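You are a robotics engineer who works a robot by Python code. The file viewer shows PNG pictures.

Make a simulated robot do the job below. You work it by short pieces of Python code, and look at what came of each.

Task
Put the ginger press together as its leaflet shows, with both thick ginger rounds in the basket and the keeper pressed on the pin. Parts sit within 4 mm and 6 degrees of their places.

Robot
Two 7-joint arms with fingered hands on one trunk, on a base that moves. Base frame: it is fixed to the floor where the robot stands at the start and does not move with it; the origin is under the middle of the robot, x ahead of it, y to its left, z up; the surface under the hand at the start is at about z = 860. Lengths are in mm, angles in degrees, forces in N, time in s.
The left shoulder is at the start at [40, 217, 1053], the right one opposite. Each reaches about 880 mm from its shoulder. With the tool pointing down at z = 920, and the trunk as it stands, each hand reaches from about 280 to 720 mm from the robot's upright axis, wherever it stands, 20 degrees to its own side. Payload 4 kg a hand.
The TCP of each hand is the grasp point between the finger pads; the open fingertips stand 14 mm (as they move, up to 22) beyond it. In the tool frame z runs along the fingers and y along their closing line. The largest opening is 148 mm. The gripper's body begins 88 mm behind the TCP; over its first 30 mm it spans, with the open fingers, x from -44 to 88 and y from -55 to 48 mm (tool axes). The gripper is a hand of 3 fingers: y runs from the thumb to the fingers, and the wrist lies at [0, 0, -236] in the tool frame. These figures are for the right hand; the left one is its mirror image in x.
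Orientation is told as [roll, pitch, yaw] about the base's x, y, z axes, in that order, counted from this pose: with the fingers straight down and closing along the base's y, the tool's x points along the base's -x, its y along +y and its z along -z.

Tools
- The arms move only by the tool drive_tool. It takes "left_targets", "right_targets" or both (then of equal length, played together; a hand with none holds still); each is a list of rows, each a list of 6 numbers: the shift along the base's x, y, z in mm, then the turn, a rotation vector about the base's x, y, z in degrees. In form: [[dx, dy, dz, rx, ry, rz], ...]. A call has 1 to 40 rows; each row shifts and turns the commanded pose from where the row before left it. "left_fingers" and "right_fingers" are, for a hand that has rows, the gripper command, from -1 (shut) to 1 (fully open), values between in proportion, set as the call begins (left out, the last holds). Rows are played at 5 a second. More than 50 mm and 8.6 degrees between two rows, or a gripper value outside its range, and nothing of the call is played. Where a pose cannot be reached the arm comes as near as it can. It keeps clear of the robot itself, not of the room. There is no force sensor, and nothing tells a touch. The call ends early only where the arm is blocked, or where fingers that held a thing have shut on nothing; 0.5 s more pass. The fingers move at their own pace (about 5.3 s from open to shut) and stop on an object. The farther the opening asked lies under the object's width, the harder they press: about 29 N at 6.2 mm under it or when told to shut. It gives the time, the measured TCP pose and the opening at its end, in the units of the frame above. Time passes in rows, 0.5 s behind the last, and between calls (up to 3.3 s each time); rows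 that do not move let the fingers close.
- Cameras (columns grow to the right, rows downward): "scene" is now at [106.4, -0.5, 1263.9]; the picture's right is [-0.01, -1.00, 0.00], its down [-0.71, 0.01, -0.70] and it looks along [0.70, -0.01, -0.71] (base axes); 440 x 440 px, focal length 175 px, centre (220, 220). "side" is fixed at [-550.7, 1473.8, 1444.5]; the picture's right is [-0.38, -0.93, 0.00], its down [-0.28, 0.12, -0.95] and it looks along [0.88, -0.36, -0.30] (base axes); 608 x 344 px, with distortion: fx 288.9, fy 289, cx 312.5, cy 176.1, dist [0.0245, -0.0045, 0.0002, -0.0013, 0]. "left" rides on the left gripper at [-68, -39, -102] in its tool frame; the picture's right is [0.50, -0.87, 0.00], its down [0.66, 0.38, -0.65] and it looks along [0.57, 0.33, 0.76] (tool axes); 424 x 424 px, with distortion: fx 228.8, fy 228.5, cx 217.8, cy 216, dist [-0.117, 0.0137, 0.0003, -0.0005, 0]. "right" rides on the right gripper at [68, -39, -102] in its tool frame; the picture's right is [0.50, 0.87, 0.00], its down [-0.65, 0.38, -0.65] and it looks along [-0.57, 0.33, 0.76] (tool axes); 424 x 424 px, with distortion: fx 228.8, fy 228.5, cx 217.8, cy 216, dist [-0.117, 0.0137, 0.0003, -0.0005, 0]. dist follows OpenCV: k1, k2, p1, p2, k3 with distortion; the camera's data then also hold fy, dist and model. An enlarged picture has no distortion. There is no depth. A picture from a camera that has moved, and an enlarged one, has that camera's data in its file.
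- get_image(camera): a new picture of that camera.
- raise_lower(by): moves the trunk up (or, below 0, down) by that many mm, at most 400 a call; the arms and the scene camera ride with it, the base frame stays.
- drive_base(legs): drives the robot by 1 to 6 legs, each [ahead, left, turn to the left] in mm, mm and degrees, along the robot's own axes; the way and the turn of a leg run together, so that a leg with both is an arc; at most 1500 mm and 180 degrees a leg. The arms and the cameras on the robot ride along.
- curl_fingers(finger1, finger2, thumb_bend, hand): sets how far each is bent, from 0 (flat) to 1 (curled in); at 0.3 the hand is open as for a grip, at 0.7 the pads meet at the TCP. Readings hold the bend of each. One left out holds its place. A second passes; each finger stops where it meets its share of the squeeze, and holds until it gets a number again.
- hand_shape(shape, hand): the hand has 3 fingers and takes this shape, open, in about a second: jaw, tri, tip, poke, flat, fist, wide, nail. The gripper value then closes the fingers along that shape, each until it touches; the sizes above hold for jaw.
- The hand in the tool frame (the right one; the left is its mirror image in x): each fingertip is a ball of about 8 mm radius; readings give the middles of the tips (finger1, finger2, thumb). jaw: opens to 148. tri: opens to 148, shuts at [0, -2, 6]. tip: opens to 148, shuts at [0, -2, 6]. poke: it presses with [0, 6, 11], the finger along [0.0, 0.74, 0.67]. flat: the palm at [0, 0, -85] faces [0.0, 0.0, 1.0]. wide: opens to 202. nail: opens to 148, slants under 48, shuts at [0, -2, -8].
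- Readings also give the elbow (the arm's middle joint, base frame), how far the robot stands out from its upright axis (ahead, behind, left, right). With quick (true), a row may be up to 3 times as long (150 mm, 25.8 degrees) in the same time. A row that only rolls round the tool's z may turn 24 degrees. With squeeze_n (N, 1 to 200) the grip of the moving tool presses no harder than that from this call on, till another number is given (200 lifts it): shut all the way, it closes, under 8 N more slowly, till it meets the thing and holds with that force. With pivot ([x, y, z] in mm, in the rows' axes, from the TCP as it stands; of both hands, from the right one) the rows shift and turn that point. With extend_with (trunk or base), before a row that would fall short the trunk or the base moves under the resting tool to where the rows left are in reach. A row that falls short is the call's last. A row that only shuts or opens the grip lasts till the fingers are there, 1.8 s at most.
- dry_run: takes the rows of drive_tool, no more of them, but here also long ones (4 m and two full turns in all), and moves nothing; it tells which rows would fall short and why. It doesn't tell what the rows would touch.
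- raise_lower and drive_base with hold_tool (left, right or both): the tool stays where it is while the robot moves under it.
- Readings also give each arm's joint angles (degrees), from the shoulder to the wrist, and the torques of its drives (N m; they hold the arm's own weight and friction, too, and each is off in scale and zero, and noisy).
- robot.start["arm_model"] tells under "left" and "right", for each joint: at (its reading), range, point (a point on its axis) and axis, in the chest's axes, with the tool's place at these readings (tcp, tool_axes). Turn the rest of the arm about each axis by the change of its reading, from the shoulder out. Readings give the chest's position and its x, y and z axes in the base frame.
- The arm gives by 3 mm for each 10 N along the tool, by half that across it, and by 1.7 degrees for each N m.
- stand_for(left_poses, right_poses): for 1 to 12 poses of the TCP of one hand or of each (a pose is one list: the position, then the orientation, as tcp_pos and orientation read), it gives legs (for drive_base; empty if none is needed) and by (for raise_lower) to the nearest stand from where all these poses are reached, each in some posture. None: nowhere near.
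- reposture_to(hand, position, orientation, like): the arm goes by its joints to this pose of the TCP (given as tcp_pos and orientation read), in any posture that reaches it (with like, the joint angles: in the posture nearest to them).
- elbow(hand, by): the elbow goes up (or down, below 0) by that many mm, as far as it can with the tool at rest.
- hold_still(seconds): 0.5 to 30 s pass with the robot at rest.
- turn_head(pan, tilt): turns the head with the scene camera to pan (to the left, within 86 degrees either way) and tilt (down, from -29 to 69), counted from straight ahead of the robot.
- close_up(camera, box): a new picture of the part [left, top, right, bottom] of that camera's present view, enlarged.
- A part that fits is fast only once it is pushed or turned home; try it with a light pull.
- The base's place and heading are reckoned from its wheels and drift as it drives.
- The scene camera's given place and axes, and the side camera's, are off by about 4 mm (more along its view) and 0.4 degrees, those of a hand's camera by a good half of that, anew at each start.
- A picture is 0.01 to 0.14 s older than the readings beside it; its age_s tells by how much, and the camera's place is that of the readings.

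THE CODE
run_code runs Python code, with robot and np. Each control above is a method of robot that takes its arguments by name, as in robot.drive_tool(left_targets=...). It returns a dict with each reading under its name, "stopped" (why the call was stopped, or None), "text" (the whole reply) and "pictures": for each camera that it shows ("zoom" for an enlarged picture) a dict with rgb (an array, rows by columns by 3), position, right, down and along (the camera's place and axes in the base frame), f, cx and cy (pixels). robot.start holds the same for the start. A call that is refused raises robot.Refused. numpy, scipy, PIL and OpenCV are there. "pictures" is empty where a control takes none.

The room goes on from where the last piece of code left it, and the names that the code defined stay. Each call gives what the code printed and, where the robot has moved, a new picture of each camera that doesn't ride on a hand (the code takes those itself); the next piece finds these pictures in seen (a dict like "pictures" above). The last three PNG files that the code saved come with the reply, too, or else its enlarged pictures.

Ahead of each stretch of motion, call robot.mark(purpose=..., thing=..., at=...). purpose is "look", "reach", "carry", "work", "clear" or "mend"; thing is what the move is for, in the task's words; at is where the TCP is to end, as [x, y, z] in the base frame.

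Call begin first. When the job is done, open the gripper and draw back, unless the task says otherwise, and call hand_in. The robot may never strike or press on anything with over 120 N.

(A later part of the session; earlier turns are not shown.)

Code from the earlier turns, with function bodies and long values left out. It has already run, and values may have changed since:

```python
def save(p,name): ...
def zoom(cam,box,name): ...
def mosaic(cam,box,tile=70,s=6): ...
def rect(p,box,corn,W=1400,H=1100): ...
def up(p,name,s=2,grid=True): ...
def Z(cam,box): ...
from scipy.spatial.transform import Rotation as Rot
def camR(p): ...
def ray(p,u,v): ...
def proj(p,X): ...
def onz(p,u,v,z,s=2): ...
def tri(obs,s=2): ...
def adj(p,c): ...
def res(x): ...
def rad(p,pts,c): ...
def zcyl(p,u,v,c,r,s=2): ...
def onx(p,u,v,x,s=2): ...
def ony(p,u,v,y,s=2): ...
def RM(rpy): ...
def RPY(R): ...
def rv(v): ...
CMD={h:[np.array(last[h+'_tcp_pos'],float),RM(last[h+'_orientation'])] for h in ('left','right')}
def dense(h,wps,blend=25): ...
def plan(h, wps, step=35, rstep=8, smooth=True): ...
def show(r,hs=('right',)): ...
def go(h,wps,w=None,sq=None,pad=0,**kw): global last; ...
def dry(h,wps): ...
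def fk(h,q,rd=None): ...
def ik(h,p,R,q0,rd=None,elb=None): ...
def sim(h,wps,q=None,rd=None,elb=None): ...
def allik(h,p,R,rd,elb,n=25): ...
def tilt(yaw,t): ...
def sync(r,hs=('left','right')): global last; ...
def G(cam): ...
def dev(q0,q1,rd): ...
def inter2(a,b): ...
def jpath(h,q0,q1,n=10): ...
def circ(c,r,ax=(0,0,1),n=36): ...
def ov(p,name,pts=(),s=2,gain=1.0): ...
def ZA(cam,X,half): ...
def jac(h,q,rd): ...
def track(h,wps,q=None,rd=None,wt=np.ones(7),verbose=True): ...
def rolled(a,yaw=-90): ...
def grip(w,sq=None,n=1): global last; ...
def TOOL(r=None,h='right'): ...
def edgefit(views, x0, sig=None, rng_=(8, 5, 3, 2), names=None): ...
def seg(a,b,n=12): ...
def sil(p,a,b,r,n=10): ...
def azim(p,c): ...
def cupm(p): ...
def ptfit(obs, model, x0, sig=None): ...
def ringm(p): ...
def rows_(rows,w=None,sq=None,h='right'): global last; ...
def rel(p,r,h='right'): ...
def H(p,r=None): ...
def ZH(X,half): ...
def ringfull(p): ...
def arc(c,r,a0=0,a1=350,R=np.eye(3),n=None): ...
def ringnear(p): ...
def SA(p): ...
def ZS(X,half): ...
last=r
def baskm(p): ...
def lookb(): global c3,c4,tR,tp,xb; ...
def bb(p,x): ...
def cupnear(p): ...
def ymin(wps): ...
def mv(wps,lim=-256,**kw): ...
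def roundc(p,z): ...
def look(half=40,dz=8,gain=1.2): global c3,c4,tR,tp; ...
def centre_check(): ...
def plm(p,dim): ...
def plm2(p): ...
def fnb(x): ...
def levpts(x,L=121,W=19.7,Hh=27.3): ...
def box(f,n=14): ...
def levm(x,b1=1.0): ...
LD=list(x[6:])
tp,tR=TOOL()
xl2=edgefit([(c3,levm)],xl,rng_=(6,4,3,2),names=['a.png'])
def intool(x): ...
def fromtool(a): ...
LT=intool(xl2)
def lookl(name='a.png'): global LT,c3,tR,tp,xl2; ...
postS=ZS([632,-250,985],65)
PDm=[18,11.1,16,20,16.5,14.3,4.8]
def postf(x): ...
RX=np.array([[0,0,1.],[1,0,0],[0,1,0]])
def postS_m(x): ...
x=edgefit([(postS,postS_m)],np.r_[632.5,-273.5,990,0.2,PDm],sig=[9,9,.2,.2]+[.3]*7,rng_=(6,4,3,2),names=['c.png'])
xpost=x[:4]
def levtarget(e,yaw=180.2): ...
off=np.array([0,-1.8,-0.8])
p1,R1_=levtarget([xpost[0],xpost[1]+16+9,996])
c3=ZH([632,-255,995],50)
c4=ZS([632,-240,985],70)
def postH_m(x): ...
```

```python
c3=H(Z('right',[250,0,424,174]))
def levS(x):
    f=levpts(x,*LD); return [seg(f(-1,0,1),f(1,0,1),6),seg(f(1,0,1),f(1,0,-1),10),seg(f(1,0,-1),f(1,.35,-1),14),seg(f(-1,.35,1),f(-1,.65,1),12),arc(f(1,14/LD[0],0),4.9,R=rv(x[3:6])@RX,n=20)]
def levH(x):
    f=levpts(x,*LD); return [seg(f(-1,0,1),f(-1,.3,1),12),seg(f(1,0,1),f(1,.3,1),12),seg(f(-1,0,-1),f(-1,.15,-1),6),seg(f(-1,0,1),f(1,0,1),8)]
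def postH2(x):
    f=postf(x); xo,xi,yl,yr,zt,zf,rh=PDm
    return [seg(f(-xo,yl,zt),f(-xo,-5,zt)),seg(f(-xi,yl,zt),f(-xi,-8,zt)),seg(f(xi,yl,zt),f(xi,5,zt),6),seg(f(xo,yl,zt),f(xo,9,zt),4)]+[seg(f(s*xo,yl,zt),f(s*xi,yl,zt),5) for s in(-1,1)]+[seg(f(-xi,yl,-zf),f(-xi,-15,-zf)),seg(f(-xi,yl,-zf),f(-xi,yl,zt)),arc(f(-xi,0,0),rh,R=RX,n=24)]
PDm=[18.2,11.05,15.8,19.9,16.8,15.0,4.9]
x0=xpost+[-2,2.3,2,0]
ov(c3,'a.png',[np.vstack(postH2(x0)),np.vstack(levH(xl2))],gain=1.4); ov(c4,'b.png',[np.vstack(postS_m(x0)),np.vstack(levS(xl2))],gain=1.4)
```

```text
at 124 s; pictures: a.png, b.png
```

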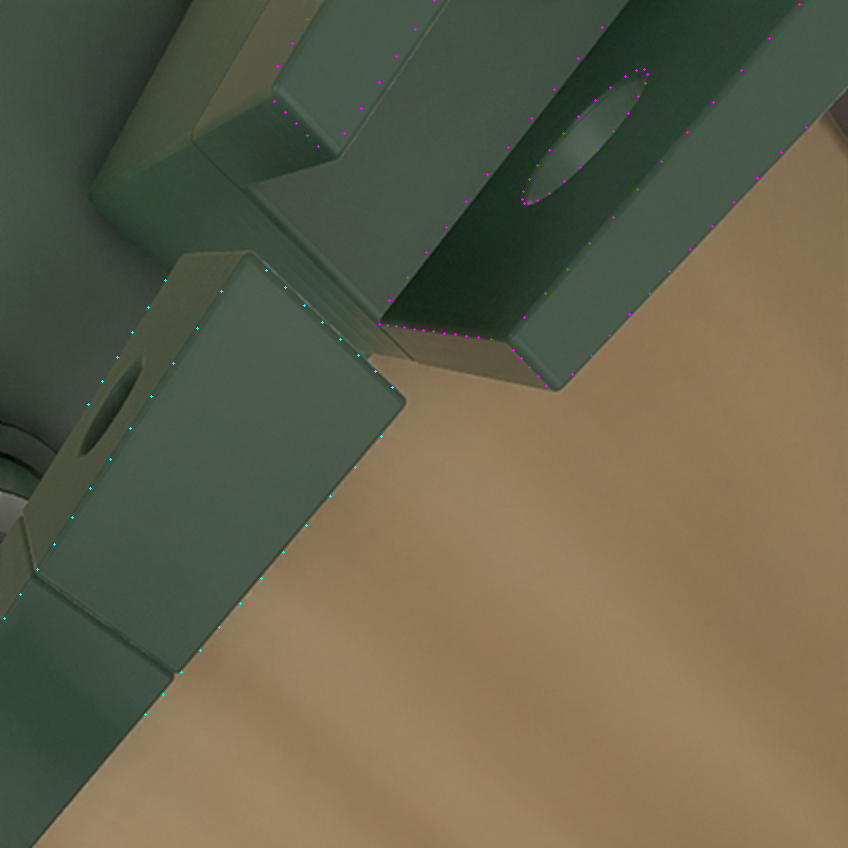

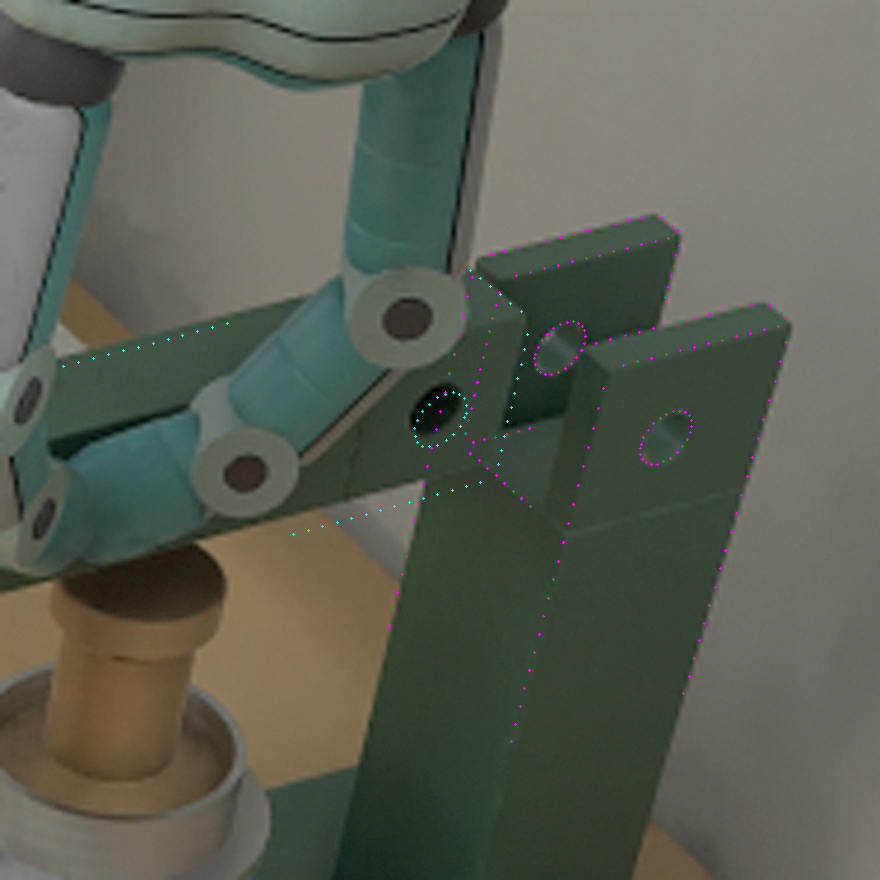

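```python
c3w=ZH(tp+tR@[20,-6,5],80)
def sh(E,d): return [e+d for e in E]
def lv(x): return np.r_[x[4:7],Rot.from_matrix(rv(x[7:10])@rv([0,0,180])).as_rotvec(degrees=True)]
def vS(x):
    LD[:]=x[13:16]; E=postS_m(x[:4]); return sh([E[i] for i in (0,1,2,3,4,6,8,11,12,13,14)]+levS(lv(x)),x[10:13])
def vH(x): LD[:]=x[13:16]; return postH2(x[:4])+levH(lv(x))
def vW(x): LD[:]=x[13:16]; return levm(lv(x))
j0=np.r_[x0,xl2[:3]+[0,0,.8],-0.8,0.45,0.6,0,0,0,120,19.5,27.8]
j=edgefit([(c3,vH),(c4,vS),(c3w,vW)],j0,sig=[9,9,9,.3,9,9,9,2,2,2,2,2,2,.3,.3,.5],rng_=(5,3,2,2),names=['a.png','b.png',None])
print('post',j[:4],'lever end',j[4:7],'rot',j[7:10]); hl=levpts(lv(j),*LD)(0,14/LD[0],0); print('hole diff',j[:3]-hl)
```

```text
fit [ 629.18 -271.76  990.37    0.42  633.27 -248.21  998.09   -0.29   -1.12    0.33   -1.08    2.19    2.91  120.05   19.16   27.56] med res 0.27 n 413
post [ 629.18 -271.76  990.37    0.42] lever end [ 633.27 -248.21  998.09] rot [-0.29 -1.12  0.33]
hole diff [ -4.01 -37.55  -7.64]
at 124 s; pictures: a.png, b.png
```

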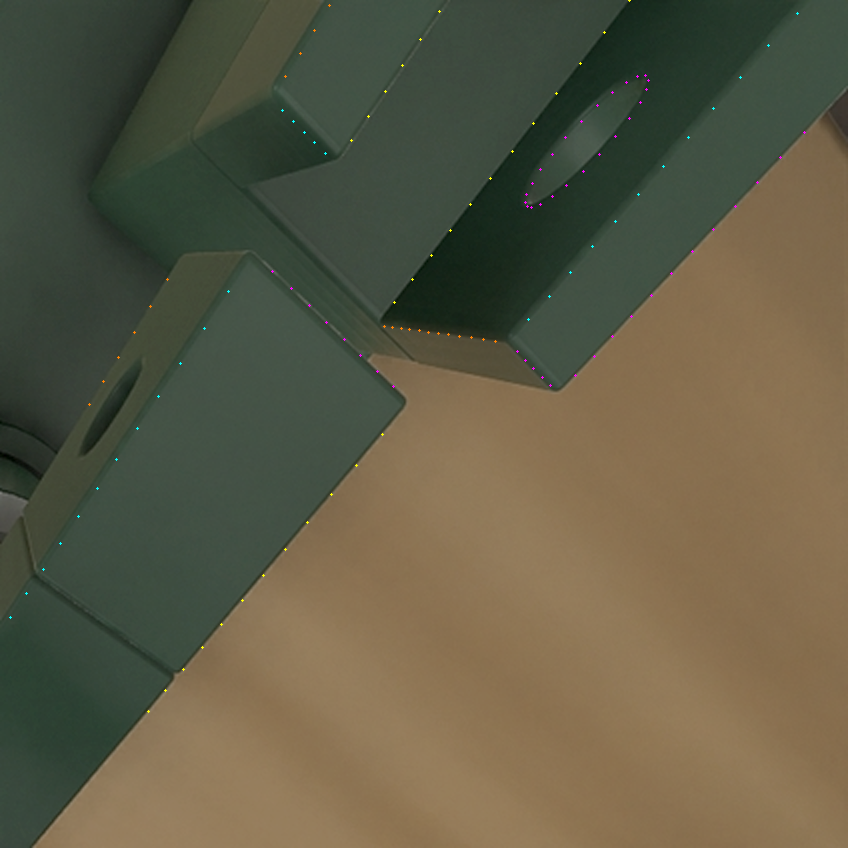

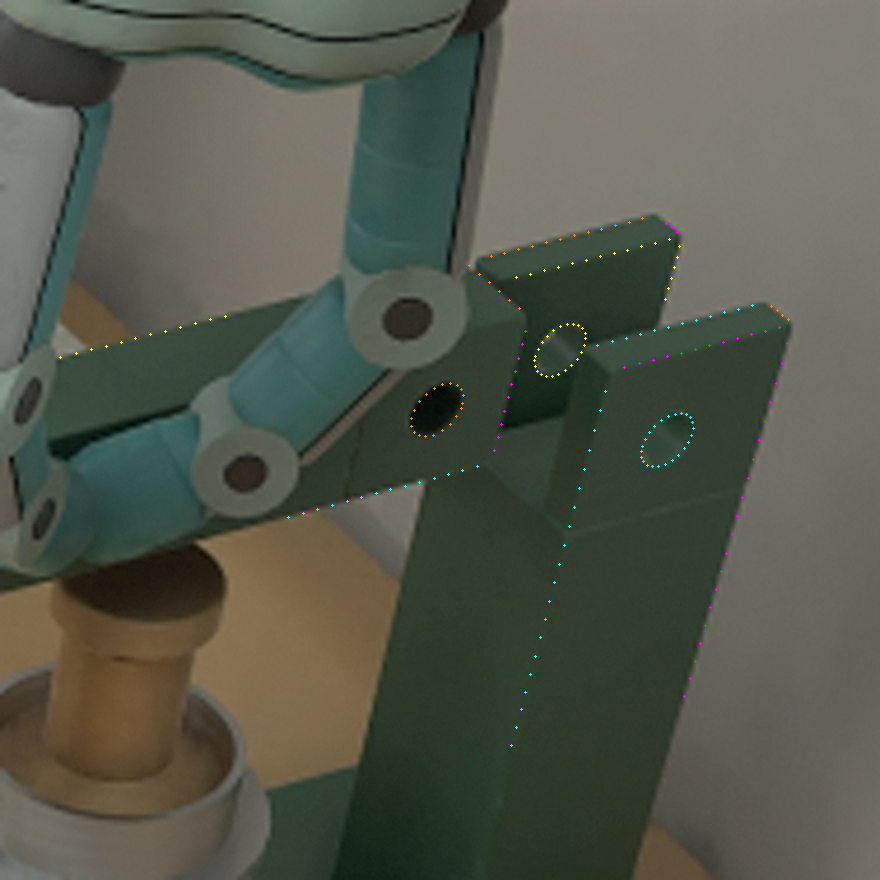

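```python
rows_([(-2.5,-1,-1.5,0,0.3,0),(-1.5,-2,-1.5,0,0.3,0),(0,-3,-1),(0,-4,0),(0,-6,0),(0,-7,0),(0,-7,-0.5),(0,-4.5,-0.5)])
def refit(dl):
    global tp,tR,c3,c4,c3w,j
    tp0=tp.copy(); tp,tR=TOOL(); c3=H(Z('right',[240,0,424,184])); c4=ZS([632,-250,985],60); c3w=ZH(tp+tR@[20,-6,5],80)
    j0=j.copy(); n=tp-tp0-dl; j0[4:7]+=tp-tp0; j0[:3]+=n; j0[10:13]-=n
    return j0
j0=refit(np.array([-4,-34.5,-5]))
def vS(x):
    E=postS_m(x[:4]); f=levpts(lv(x),*LD); return sh([E[i] for i in (0,1,3,4,6,11,12,13)]+[seg(f(-1,0,1),f(1,0,1),6),seg(f(1,.32,-1),f(1,.6,-1),14),seg(f(-1,0,1),f(-1,.2,1),10),seg(f(-1,.4,1),f(-1,.65,1),10)],x[10:13])
def vH(x): return postH2(x[:4])[:6]+[levH(lv(x))[i] for i in (0,1,3)]
ov(c3,'a.png',vH(j0),gain=1.4); ov(c4,'b.png',vS(j0),gain=1.4)
```

```text
t 126.4 stopped None
right tcp [622.6, -198.1, 999.1] [-2.5, -3.1, 91.1] cmd [ 622.08 -196.06  999.39] [-2.53 -2.96 90.98] w 24.1 bend [0.71, 0.71, 0.62]
  tips [[5.3, 8.4, 2.4], [-7.6, 7.8, 1.4], [-0.2, -21.8, 5.7]] 
  q [92.6, 60.9, -92.0, 51.5, 127.8, -107.0, -144.3] tq [17.3, -0.24, 5.71, 0.3, 0.01, 0.33, -0.1] elbow [327.9, -195.7, 1234.0]
  chest [-14.6, 266.0, 1223.2]
at 126 s; pictures: scene, side, a.png, b.png
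```

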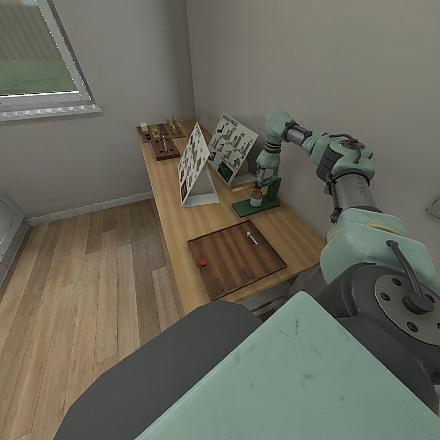

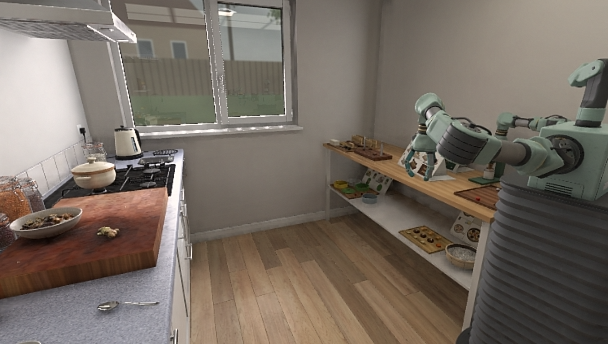

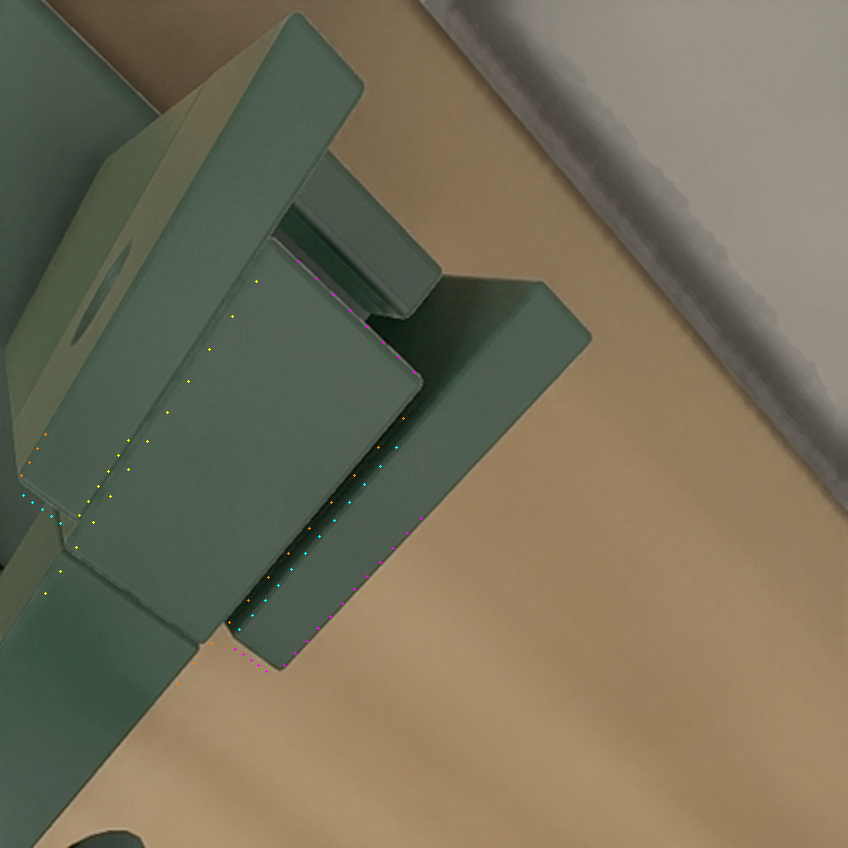

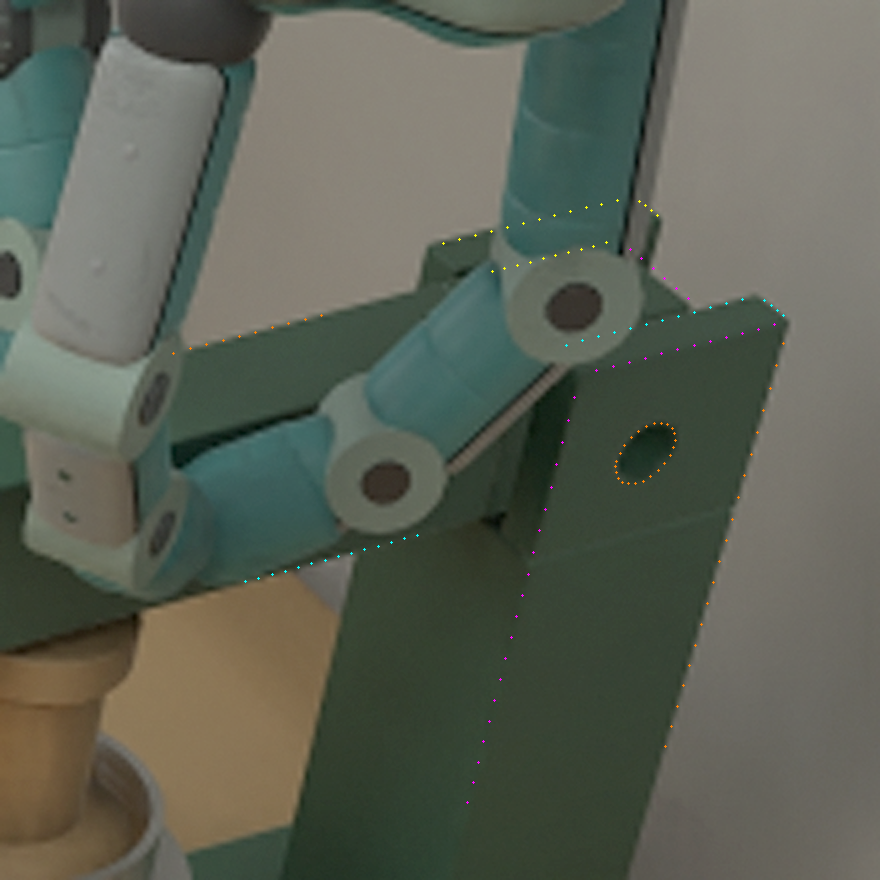

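```python
zt=j0[2]+16.8
for z in (zt-1,zt,zt+1):
    A=np.array([onz(c3,u,v,z) for u,v in [(295,11),(366,89),(18,478),(80,519),(542,281),(593,337),(281,671),(236,637),(273,237),(424,381),(66,549),(198,648)]])
    print(z,(A[:,:2]-j0[:2]).T)
print(onx(c3,101,293,j0[0]+18.2)-j0[:3], 'stop',onx(c3,409,318,j0[0]-11)-j0[:3],onx(c3,443,272,j0[0]-11)-j0[:3])
```

```text
1006.1720825842068 [[ 18.18  10.46  18.07  10.42 -11.53 -18.84 -19.09 -11.93  10.06  -9.17   9.88  -9.25]
 [-20.54 -20.55  15.06  14.7  -20.64 -20.66  14.92  14.87 -10.9  -11.02  17.76  18.05]]
1007.1720825842068 [[ 18.31  10.67  18.2   10.63 -11.08 -18.32 -18.56 -11.48  10.27  -8.76  10.1   -8.83]
 [-20.3  -20.31  14.92  14.56 -20.41 -20.42  14.78  14.73 -10.77 -10.89  17.58  17.87]]
1008.1720825842068 [[ 18.43  10.88  18.32  10.84 -10.64 -17.8  -18.04 -11.03  10.48  -8.34  10.31  -8.41]
 [-20.06 -20.07  14.77  14.41 -20.17 -20.18  14.63  14.58 -10.63 -10.75  17.41  17.69]]
[18.2  -0.95 -3.18] stop [-11.   -16.27  -3.02] [-11.   -20.58  -3.7 ]
at 126 s; pictures: none, as the robot has not moved
```

```python
rows_([(-0.2,-2.3,-0.3),(-0.1,-2.0,-0.5),(0,0,-0.8),(0,0,-1),(0,0,-0.8)])
j=j0; j0=refit(np.array([-.3,-4.3,-3.4]))
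def tops(x):
    f=postf(x[:4]); xo,xi,yl,yr,zt,zf,rh=PDm; e=x[:3]+[x[4],x[5]-14.2,x[6]+13.8]; R=rv([x[8],0,x[7]]); g=lambda a,b:e+R@[a*9.6,b,0]
    return [seg(f(-xo,yl,zt),f(-xo,-yr,zt)),seg(f(-xi-.3,yl,zt),f(-xi-.3,-yr,zt)),seg(f(xo,yl,zt),f(xo,-yr,zt))]+[seg(f(s*xo,b,zt),f(s*xi,b,zt),5) for s in(-1,1) for b in (yl-.3,-yr+.2)]+[seg(g(-1,0),g(1,0),10),seg(g(-1,0),g(-1,50),20),seg(g(1,32),g(1,38),4)]
k0=np.r_[j0[:3]+[0,-.7,0],j0[3],.5,0,-.8,.3,-.3]
k=edgefit([(c3,tops)],k0,sig=[9,9,.01,1,9,9,.01,1,.01],rng_=(5,3,2),names=['a.png']); print('lever rel',k[4:7]); ov(ZS([632,-225,970],75),'b.png',gain=1.4)
```

```text
t 127.6 stopped None
right tcp [623.0, -201.6, 998.1] [-2.5, -3.0, 91.0] cmd [ 621.78 -200.36  995.99] [-2.53 -2.96 90.98] w 24.0 bend [0.71, 0.71, 0.62]
  tips [[5.3, 8.4, 2.4], [-7.6, 7.8, 1.4], [-0.2, -21.8, 5.7]] 
  q [92.2, 61.0, -91.8, 50.8, 127.6, -106.7, -145.2] tq [16.07, -0.05, 5.41, 0.57, 0.0, 0.24, -0.18] elbow [328.5, -194.0, 1232.0]
  chest [-14.8, 266.1, 1223.2]
fit [ 630.6  -272.32  992.77    0.13   -0.79   -0.31   -0.8     0.47   -0.3 ] med res 0.21 n 91
lever rel [-0.79 -0.31 -0.8 ]
at 128 s; pictures: scene, side, a.png, b.png
```

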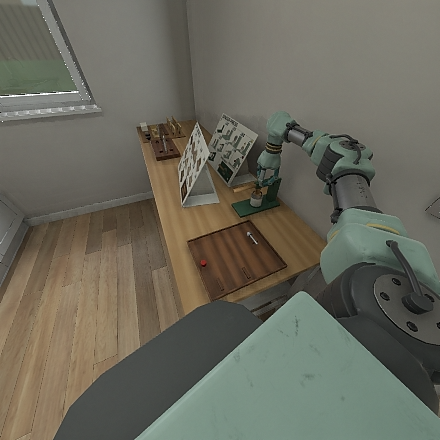

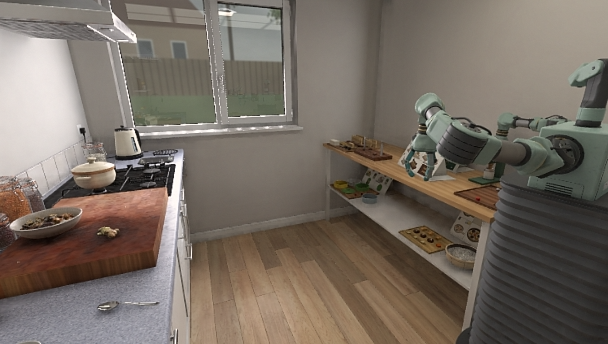

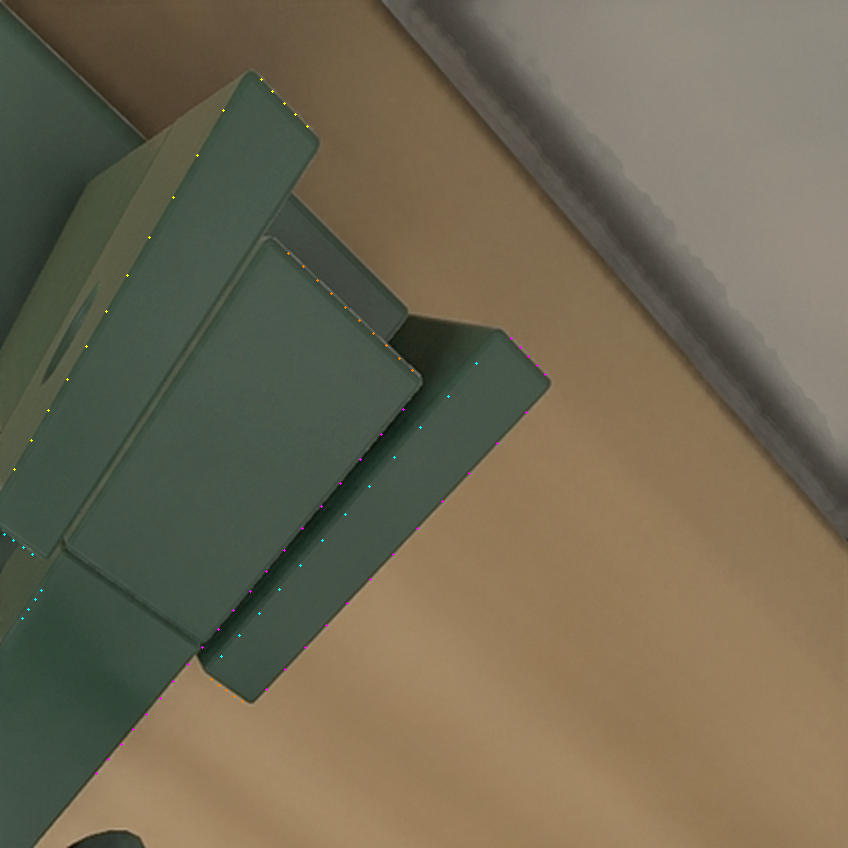

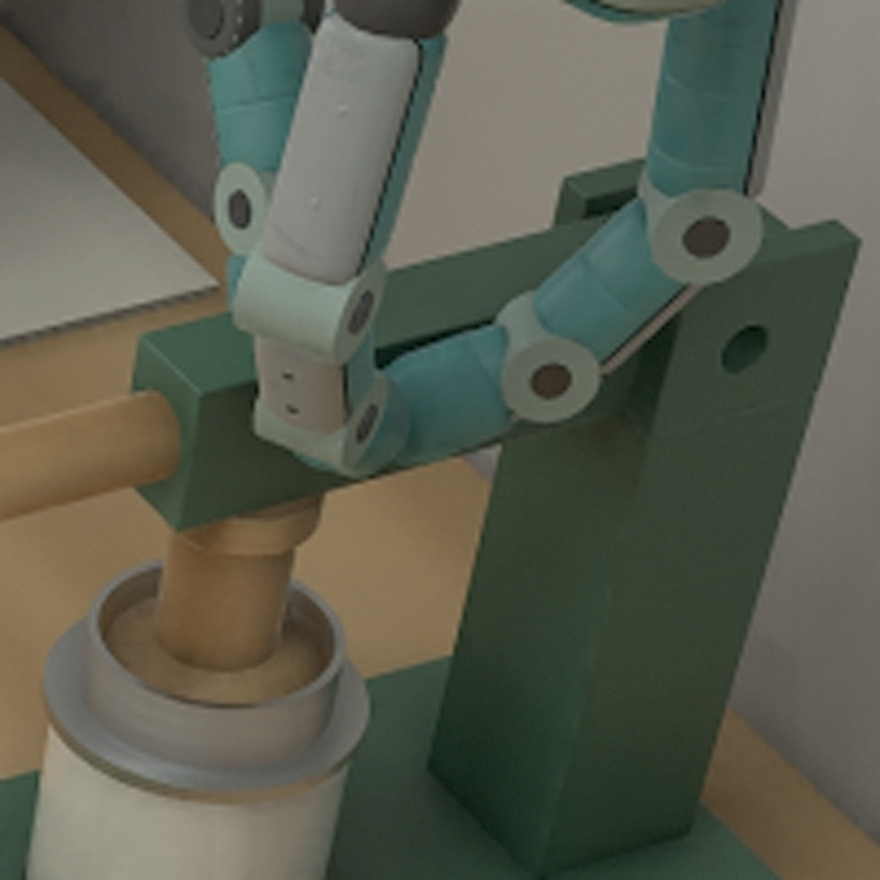

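```python
robot.mark(purpose='clear',thing='lever',at=[622,-200,1030])
rows_([(0,0,0)]*5,w=52)
j=j0; j0=refit(np.zeros(3))
k=edgefit([(c3,tops)],np.r_[k[:3]+j0[:3]-j[:3],k[3:]],sig=[9,9,.01,1,9,9,.01,1,.01],rng_=(6,4,3,2),names=['a.png']); print('lever rel',k[4:7]); ov(ZS([632,-200,970],95),'b.png',gain=1.4); ov(c3w,'c.png',gain=1.3)
```

```text
t 129.5 stopped None
right tcp [621.6, -202.0, 996.2] [-2.5, -3.0, 91.0] cmd [ 621.78 -200.36  995.99] [-2.53 -2.96 90.98] w 52.6 bend [0.56, 0.56, 0.56]
  tips [[28.7, 17.1, 5.8], [-29.8, 17.4, 5.9], [0.5, -34.8, 6.0]] 
  q [92.0, 61.0, -91.7, 50.7, 127.6, -106.6, -145.4] tq [15.68, -0.19, 4.54, 0.29, 0.02, 0.13, -0.12] elbow [329.5, -193.9, 1232.5]
  chest [-13.9, 265.6, 1224.1]
fit [ 629.16 -273.33  990.87    0.03   -1.36   -0.15   -0.8     0.5    -0.3 ] med res 0.19 n 81
lever rel [-1.36 -0.15 -0.8 ]
at 130 s; pictures: scene, side, a.png, b.png, c.png
```

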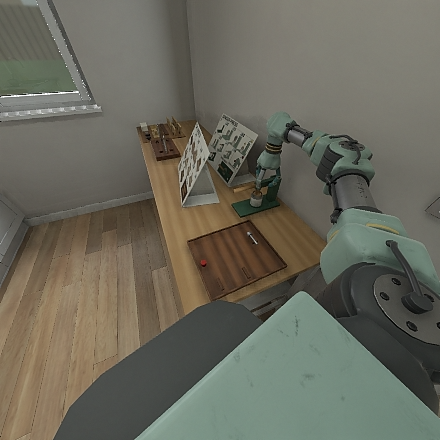

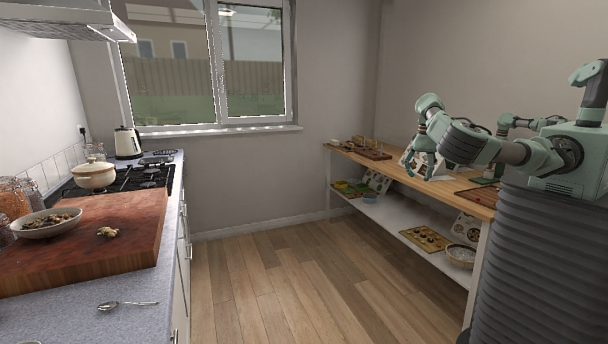

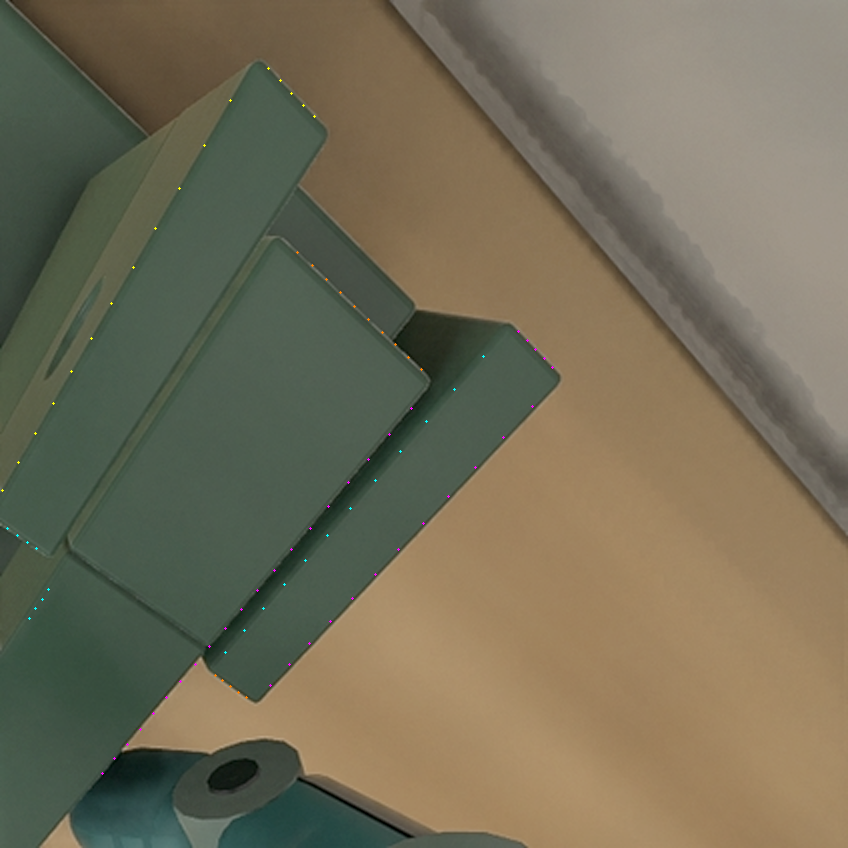

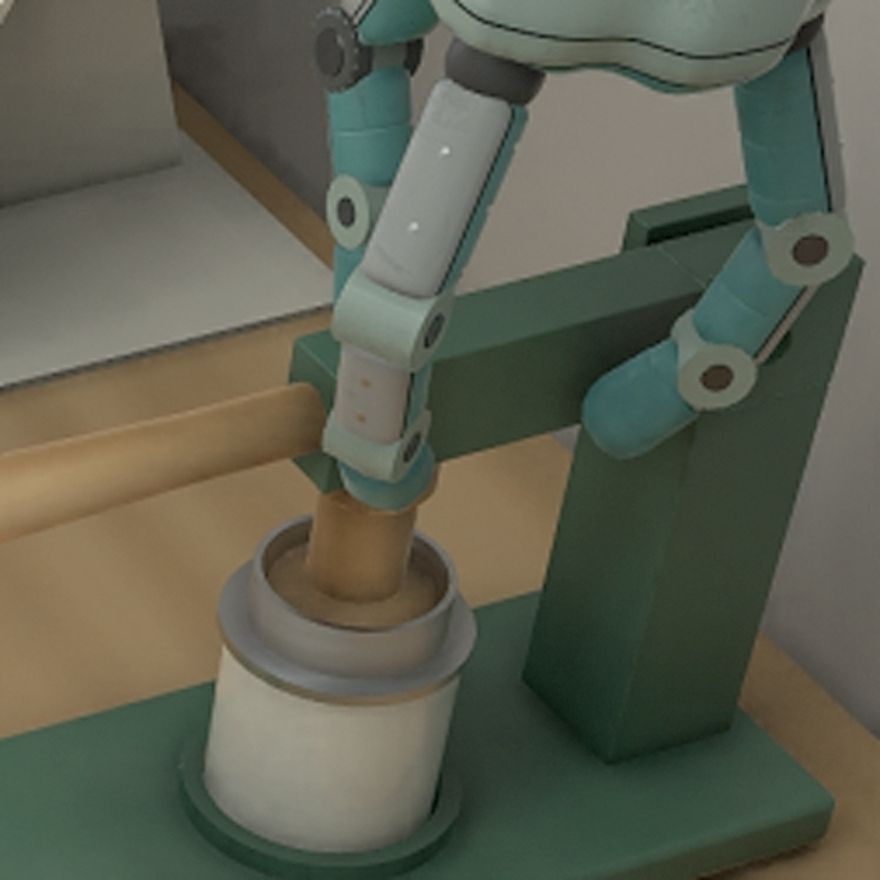

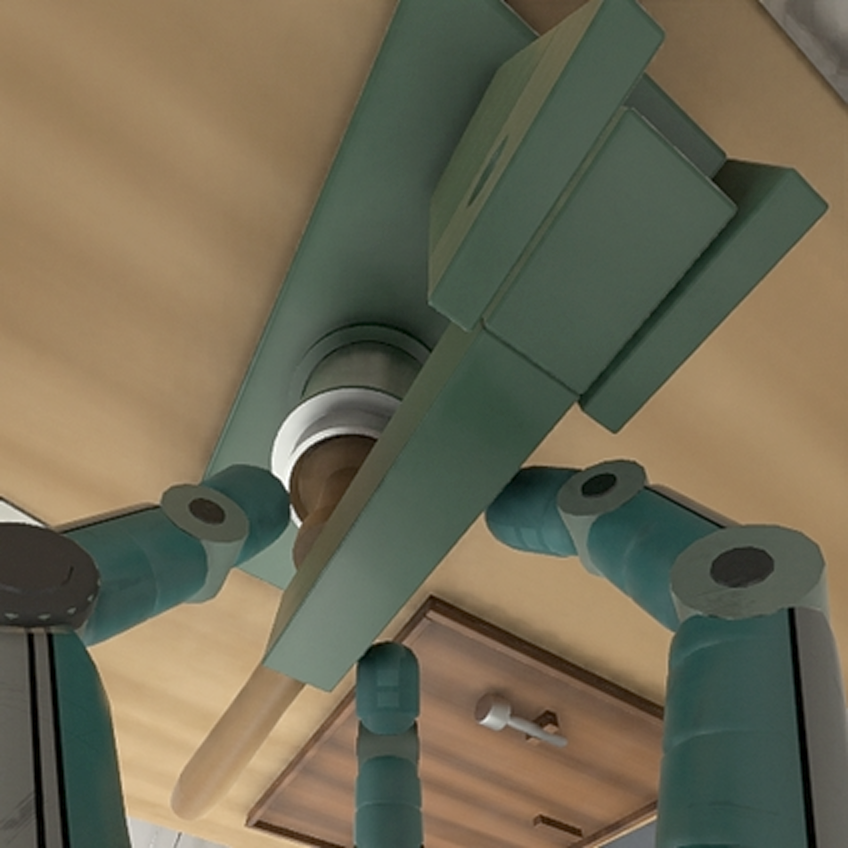

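```python
xpost=np.array([629.8,-272.8,991.3,0.2])
robot.mark(purpose='reach',thing='pin',at=[481,-64,883])
Y4=[0,0,91.6]
mv([([622,-199,1028],None,11),([585,-150,1020],Y4,25),([510,-70,935],Y4,34),([481,-62.5,908],Y4,14)],w=46)
tp,tR=TOOL(); c3=ZH([450,-64,877],50); c4=ZS([450,-64,880],55)
PIN=[10,16,4,52]
def pinax(x): return rv([0,0,x[3]])@rv([0,-x[4],0])@np.array([1.,0,0])
def frame(u): a=np.cross([0,0,1.],u); a/=np.linalg.norm(a); return np.c_[a,np.cross(u,a),u]
def rimarc(p,c,u,r,a0,a1,n=12):
    d=p['position']-c; d=d-u*(d@u); d/=np.linalg.norm(d); return arc(c,r,a0,a1,np.c_[d,np.cross(u,d),u],n=n)
def pinm(p):
    def fn(x):  # x: centre of the head's inner face, heading, elevation
        rh,lh,rs,ls=PIN if len(x)==5 else x[5:9]; u=pinax(x); c=np.array(x[:3])
        return sil(p,c-lh*u,c,rh,8)+sil(p,c+12*u,c+(ls-3)*u,rs,20)+[rimarc(p,c-lh*u,u,rh,-70,70),rimarc(p,c,u,rh,-70,70),rimarc(p,c+ls*u,u,2.6,0,330)]
    return fn
xq=np.array([463.3,-64,877.3,181.6,0]); ov(c3,'a.png',pinm(c3)(xq)); ov(c4,'b.png',pinm(c4)(xq)); pS=ZS([632,-225,975],75); ov(pS,'c.png',gain=1.4)
```

```text
t 133.5 stopped None
right tcp [480.3, -64.4, 908.8] [0.0, 0.1, 91.4] cmd [481.  -62.5 908. ] [ 0.   0.  91.6] w 46.0 bend [0.58, 0.58, 0.57]
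  tips [[27.2, 15.5, 6.5], [-26.2, 14.9, 5.9], [0.7, -30.6, 5.8]] 
  q [85.8, 72.7, -99.6, 106.7, 112.1, -92.2, -107.1] tq [11.53, 1.41, 6.09, 0.34, -0.08, 0.16, -0.17] elbow [270.6, -241.9, 1208.5]
  chest [-15.4, 264.9, 1223.0]
  meas-cmd [-0.7 -1.9  0.8] pred min y -240.0 pred q [  86.   72. -100.  106.  112.  -92. -107.]
at 133 s; pictures: scene, side, a.png, b.png, c.png
```

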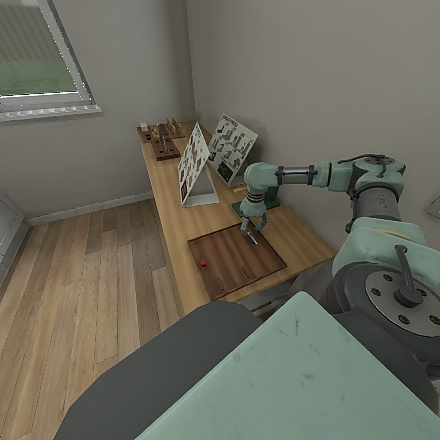

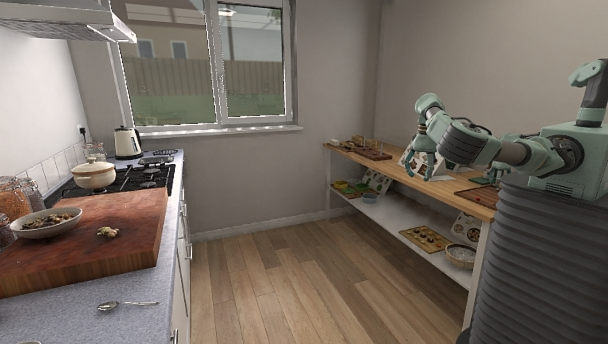

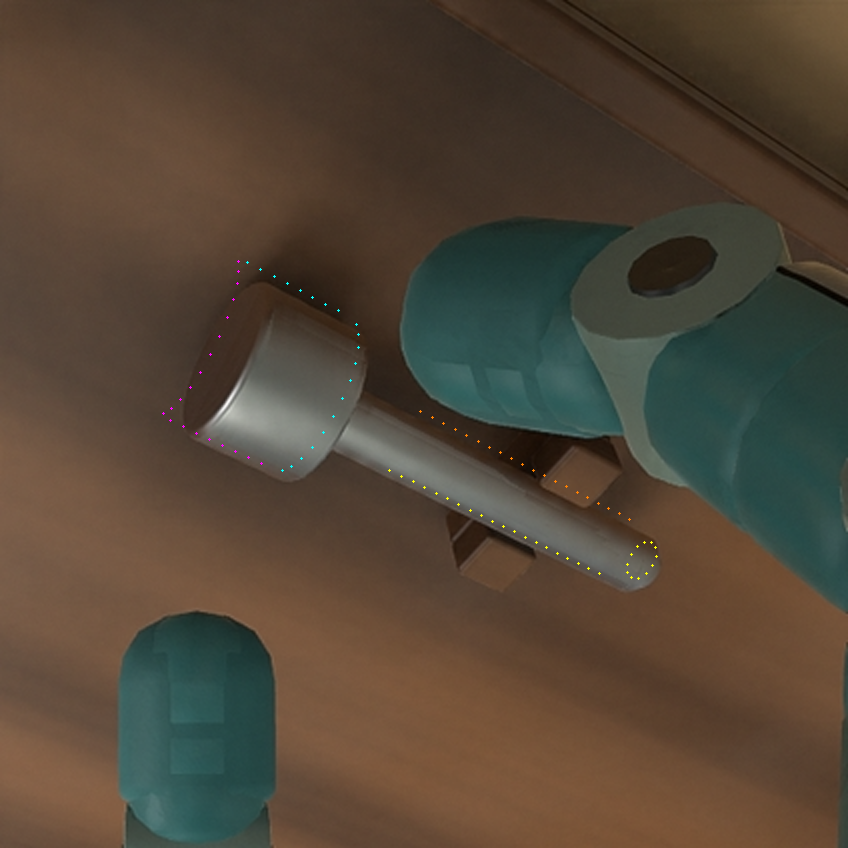

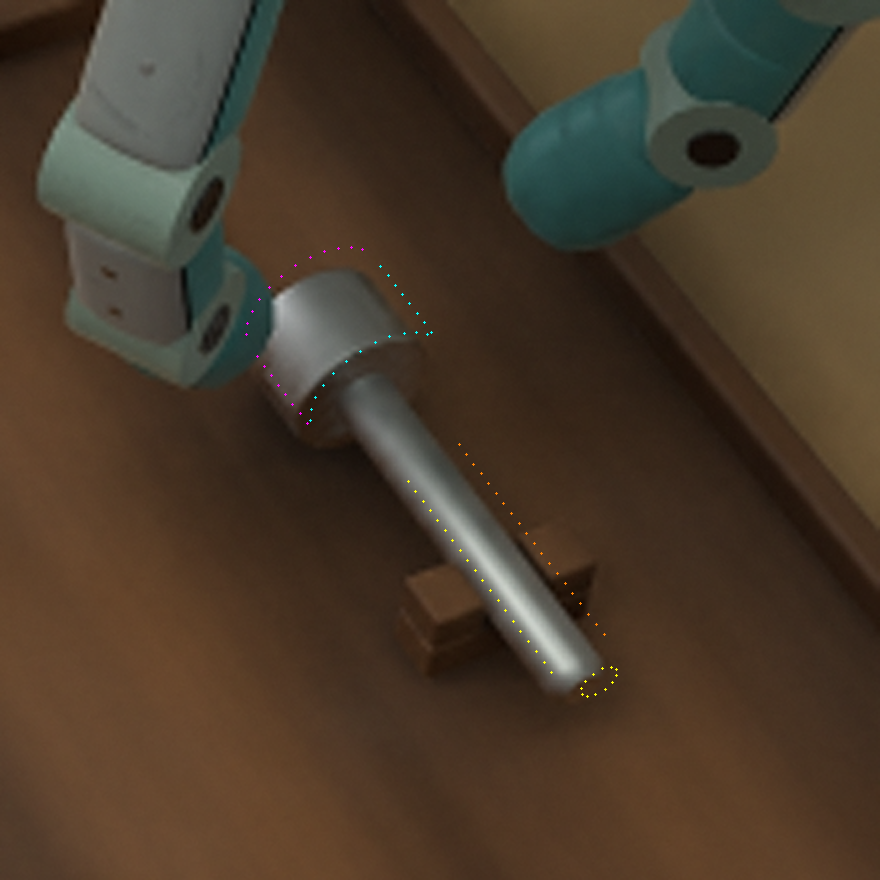

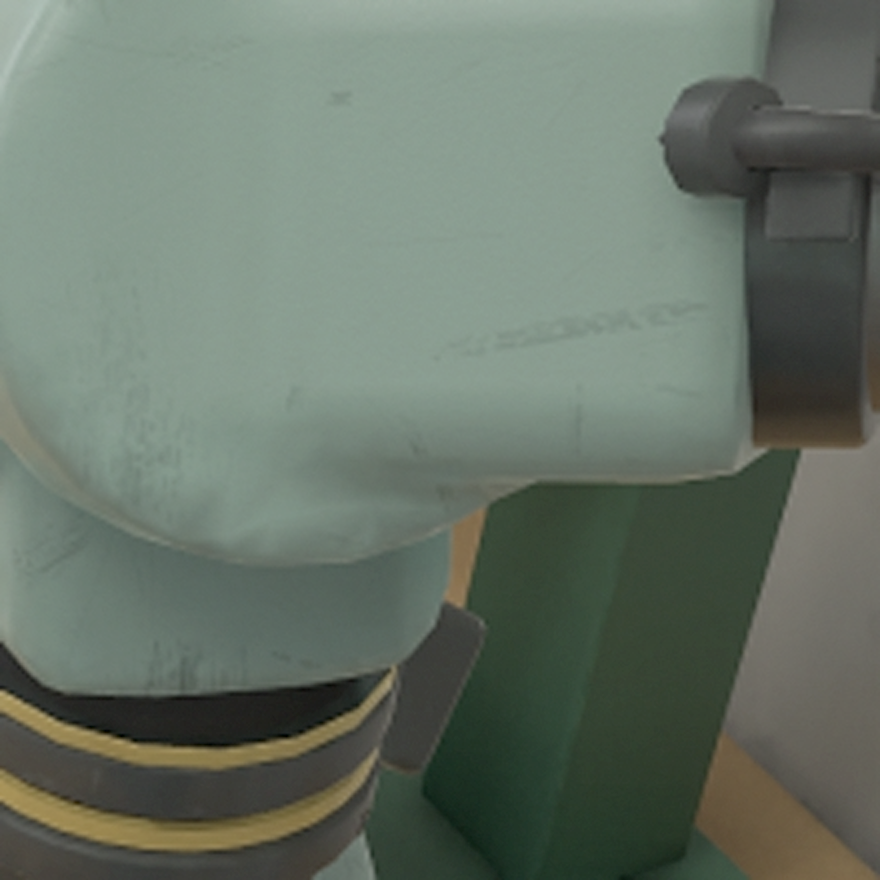

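```python
def pinm(p,tip=True):
    def fn(x):
        rh,lh,rs,ls=PIN if len(x)==5 else x[5:9]; u=pinax(x); c=np.array(x[:3]); front=(p['position']-c-ls*u)@u>0
        E=sil(p,c-lh*u,c,rh,8)+sil(p,c+8*u,c+(ls-3)*u,rs,20)+[rimarc(p,c-lh*u,u,rh-.3,-70,70),rimarc(p,c,u,rh-.3,-70,70)]
        if tip: E+=[rimarc(p,c+ls*u,u,2.8,-70,70,6)]
        return E
    return fn
x=edgefit([(c3,lambda x:pinm(c3)(x[:9])),(c4,lambda x:sh(pinm(c4)(x[:9]),x[9:12]))],np.r_[463,-63,877.3,181.6,0,10,14.2,4,51.5,0,.8,0],sig=[9,9,.3,2,.3,1,2,1,3,1,1,1],rng_=(5,3,2),names=['a.png','b.png'])
PIN=list(x[5:9]); xq=x[:5]
```

```text
fit [462.45 -63.04 877.38 181.7    0.2    9.96  13.97   4.    52.38   0.48   1.41  -0.19] med res 0.29 n 155
at 133 s; pictures: a.png, b.png
```

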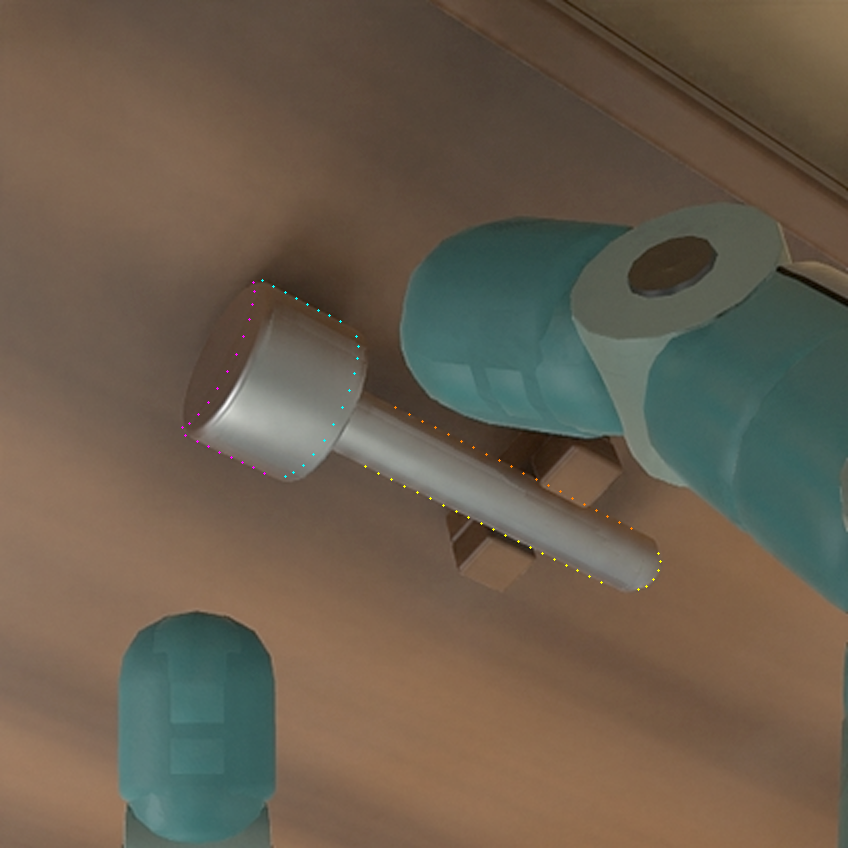

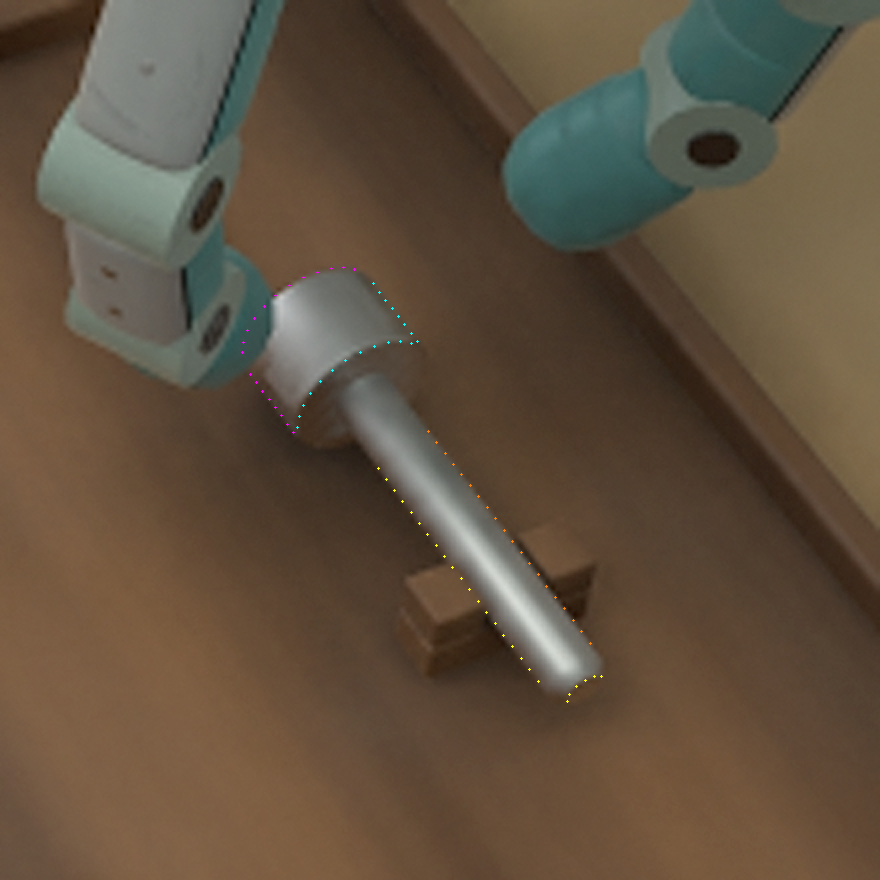

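```python
PIN=[10,14,4,51.5]
def curl(f1=None,f2=None,th=None):
    global last
    a={k:v for k,v in dict(finger1=f1,finger2=f2,thumb_bend=th).items() if v is not None}
    last=robot.curl_fingers(hand='right',**a); print('t',last['time_s'],last['stopped'],'bend',last['right_bend'],'tips',last['right_fingertips'],'w',last['right_gripper_width']); return last
d=np.array([478.4,-62.6,882.7])-tp; c=CMD['right'][0]
curl(0.6,0.6,0.68)
mv([(c+d+[0,0,9],[0,0,91.8],9),(c+d,None,4)],sq=16)
look(half=35,dz=6)
```

```text
t 134.3 None bend [0.6, 0.6, 0.67] tips [[23.2, 13.3, 5.8], [-24.0, 13.0, 5.2], [0.2, -11.5, 6.8]] w 20.1
t 135.7 stopped None
right tcp [481.0, -62.1, 883.1] [0.1, 0.0, 91.9] cmd [479.1 -60.7 881.9] [ 0.   0.  91.8] w 19.5 bend [0.6, 0.6, 0.68]
  tips [[23.2, 13.3, 5.8], [-24.0, 13.0, 5.2], [0.2, -11.5, 6.8]] 
  q [82.0, 71.8, -99.8, 105.7, 108.3, -87.9, -108.8] tq [11.62, 1.6, 5.73, 0.77, -0.11, 0.15, -0.09] elbow [274.3, -237.4, 1200.0]
  chest [-15.3, 264.8, 1223.0]
  meas-cmd [ 1.9 -1.4  1.2] pred min y -241.0 pred q [  82.   71. -100.  105.  108.  -88. -108.]
at 136 s; pictures: scene, side, a.png, b.png
```

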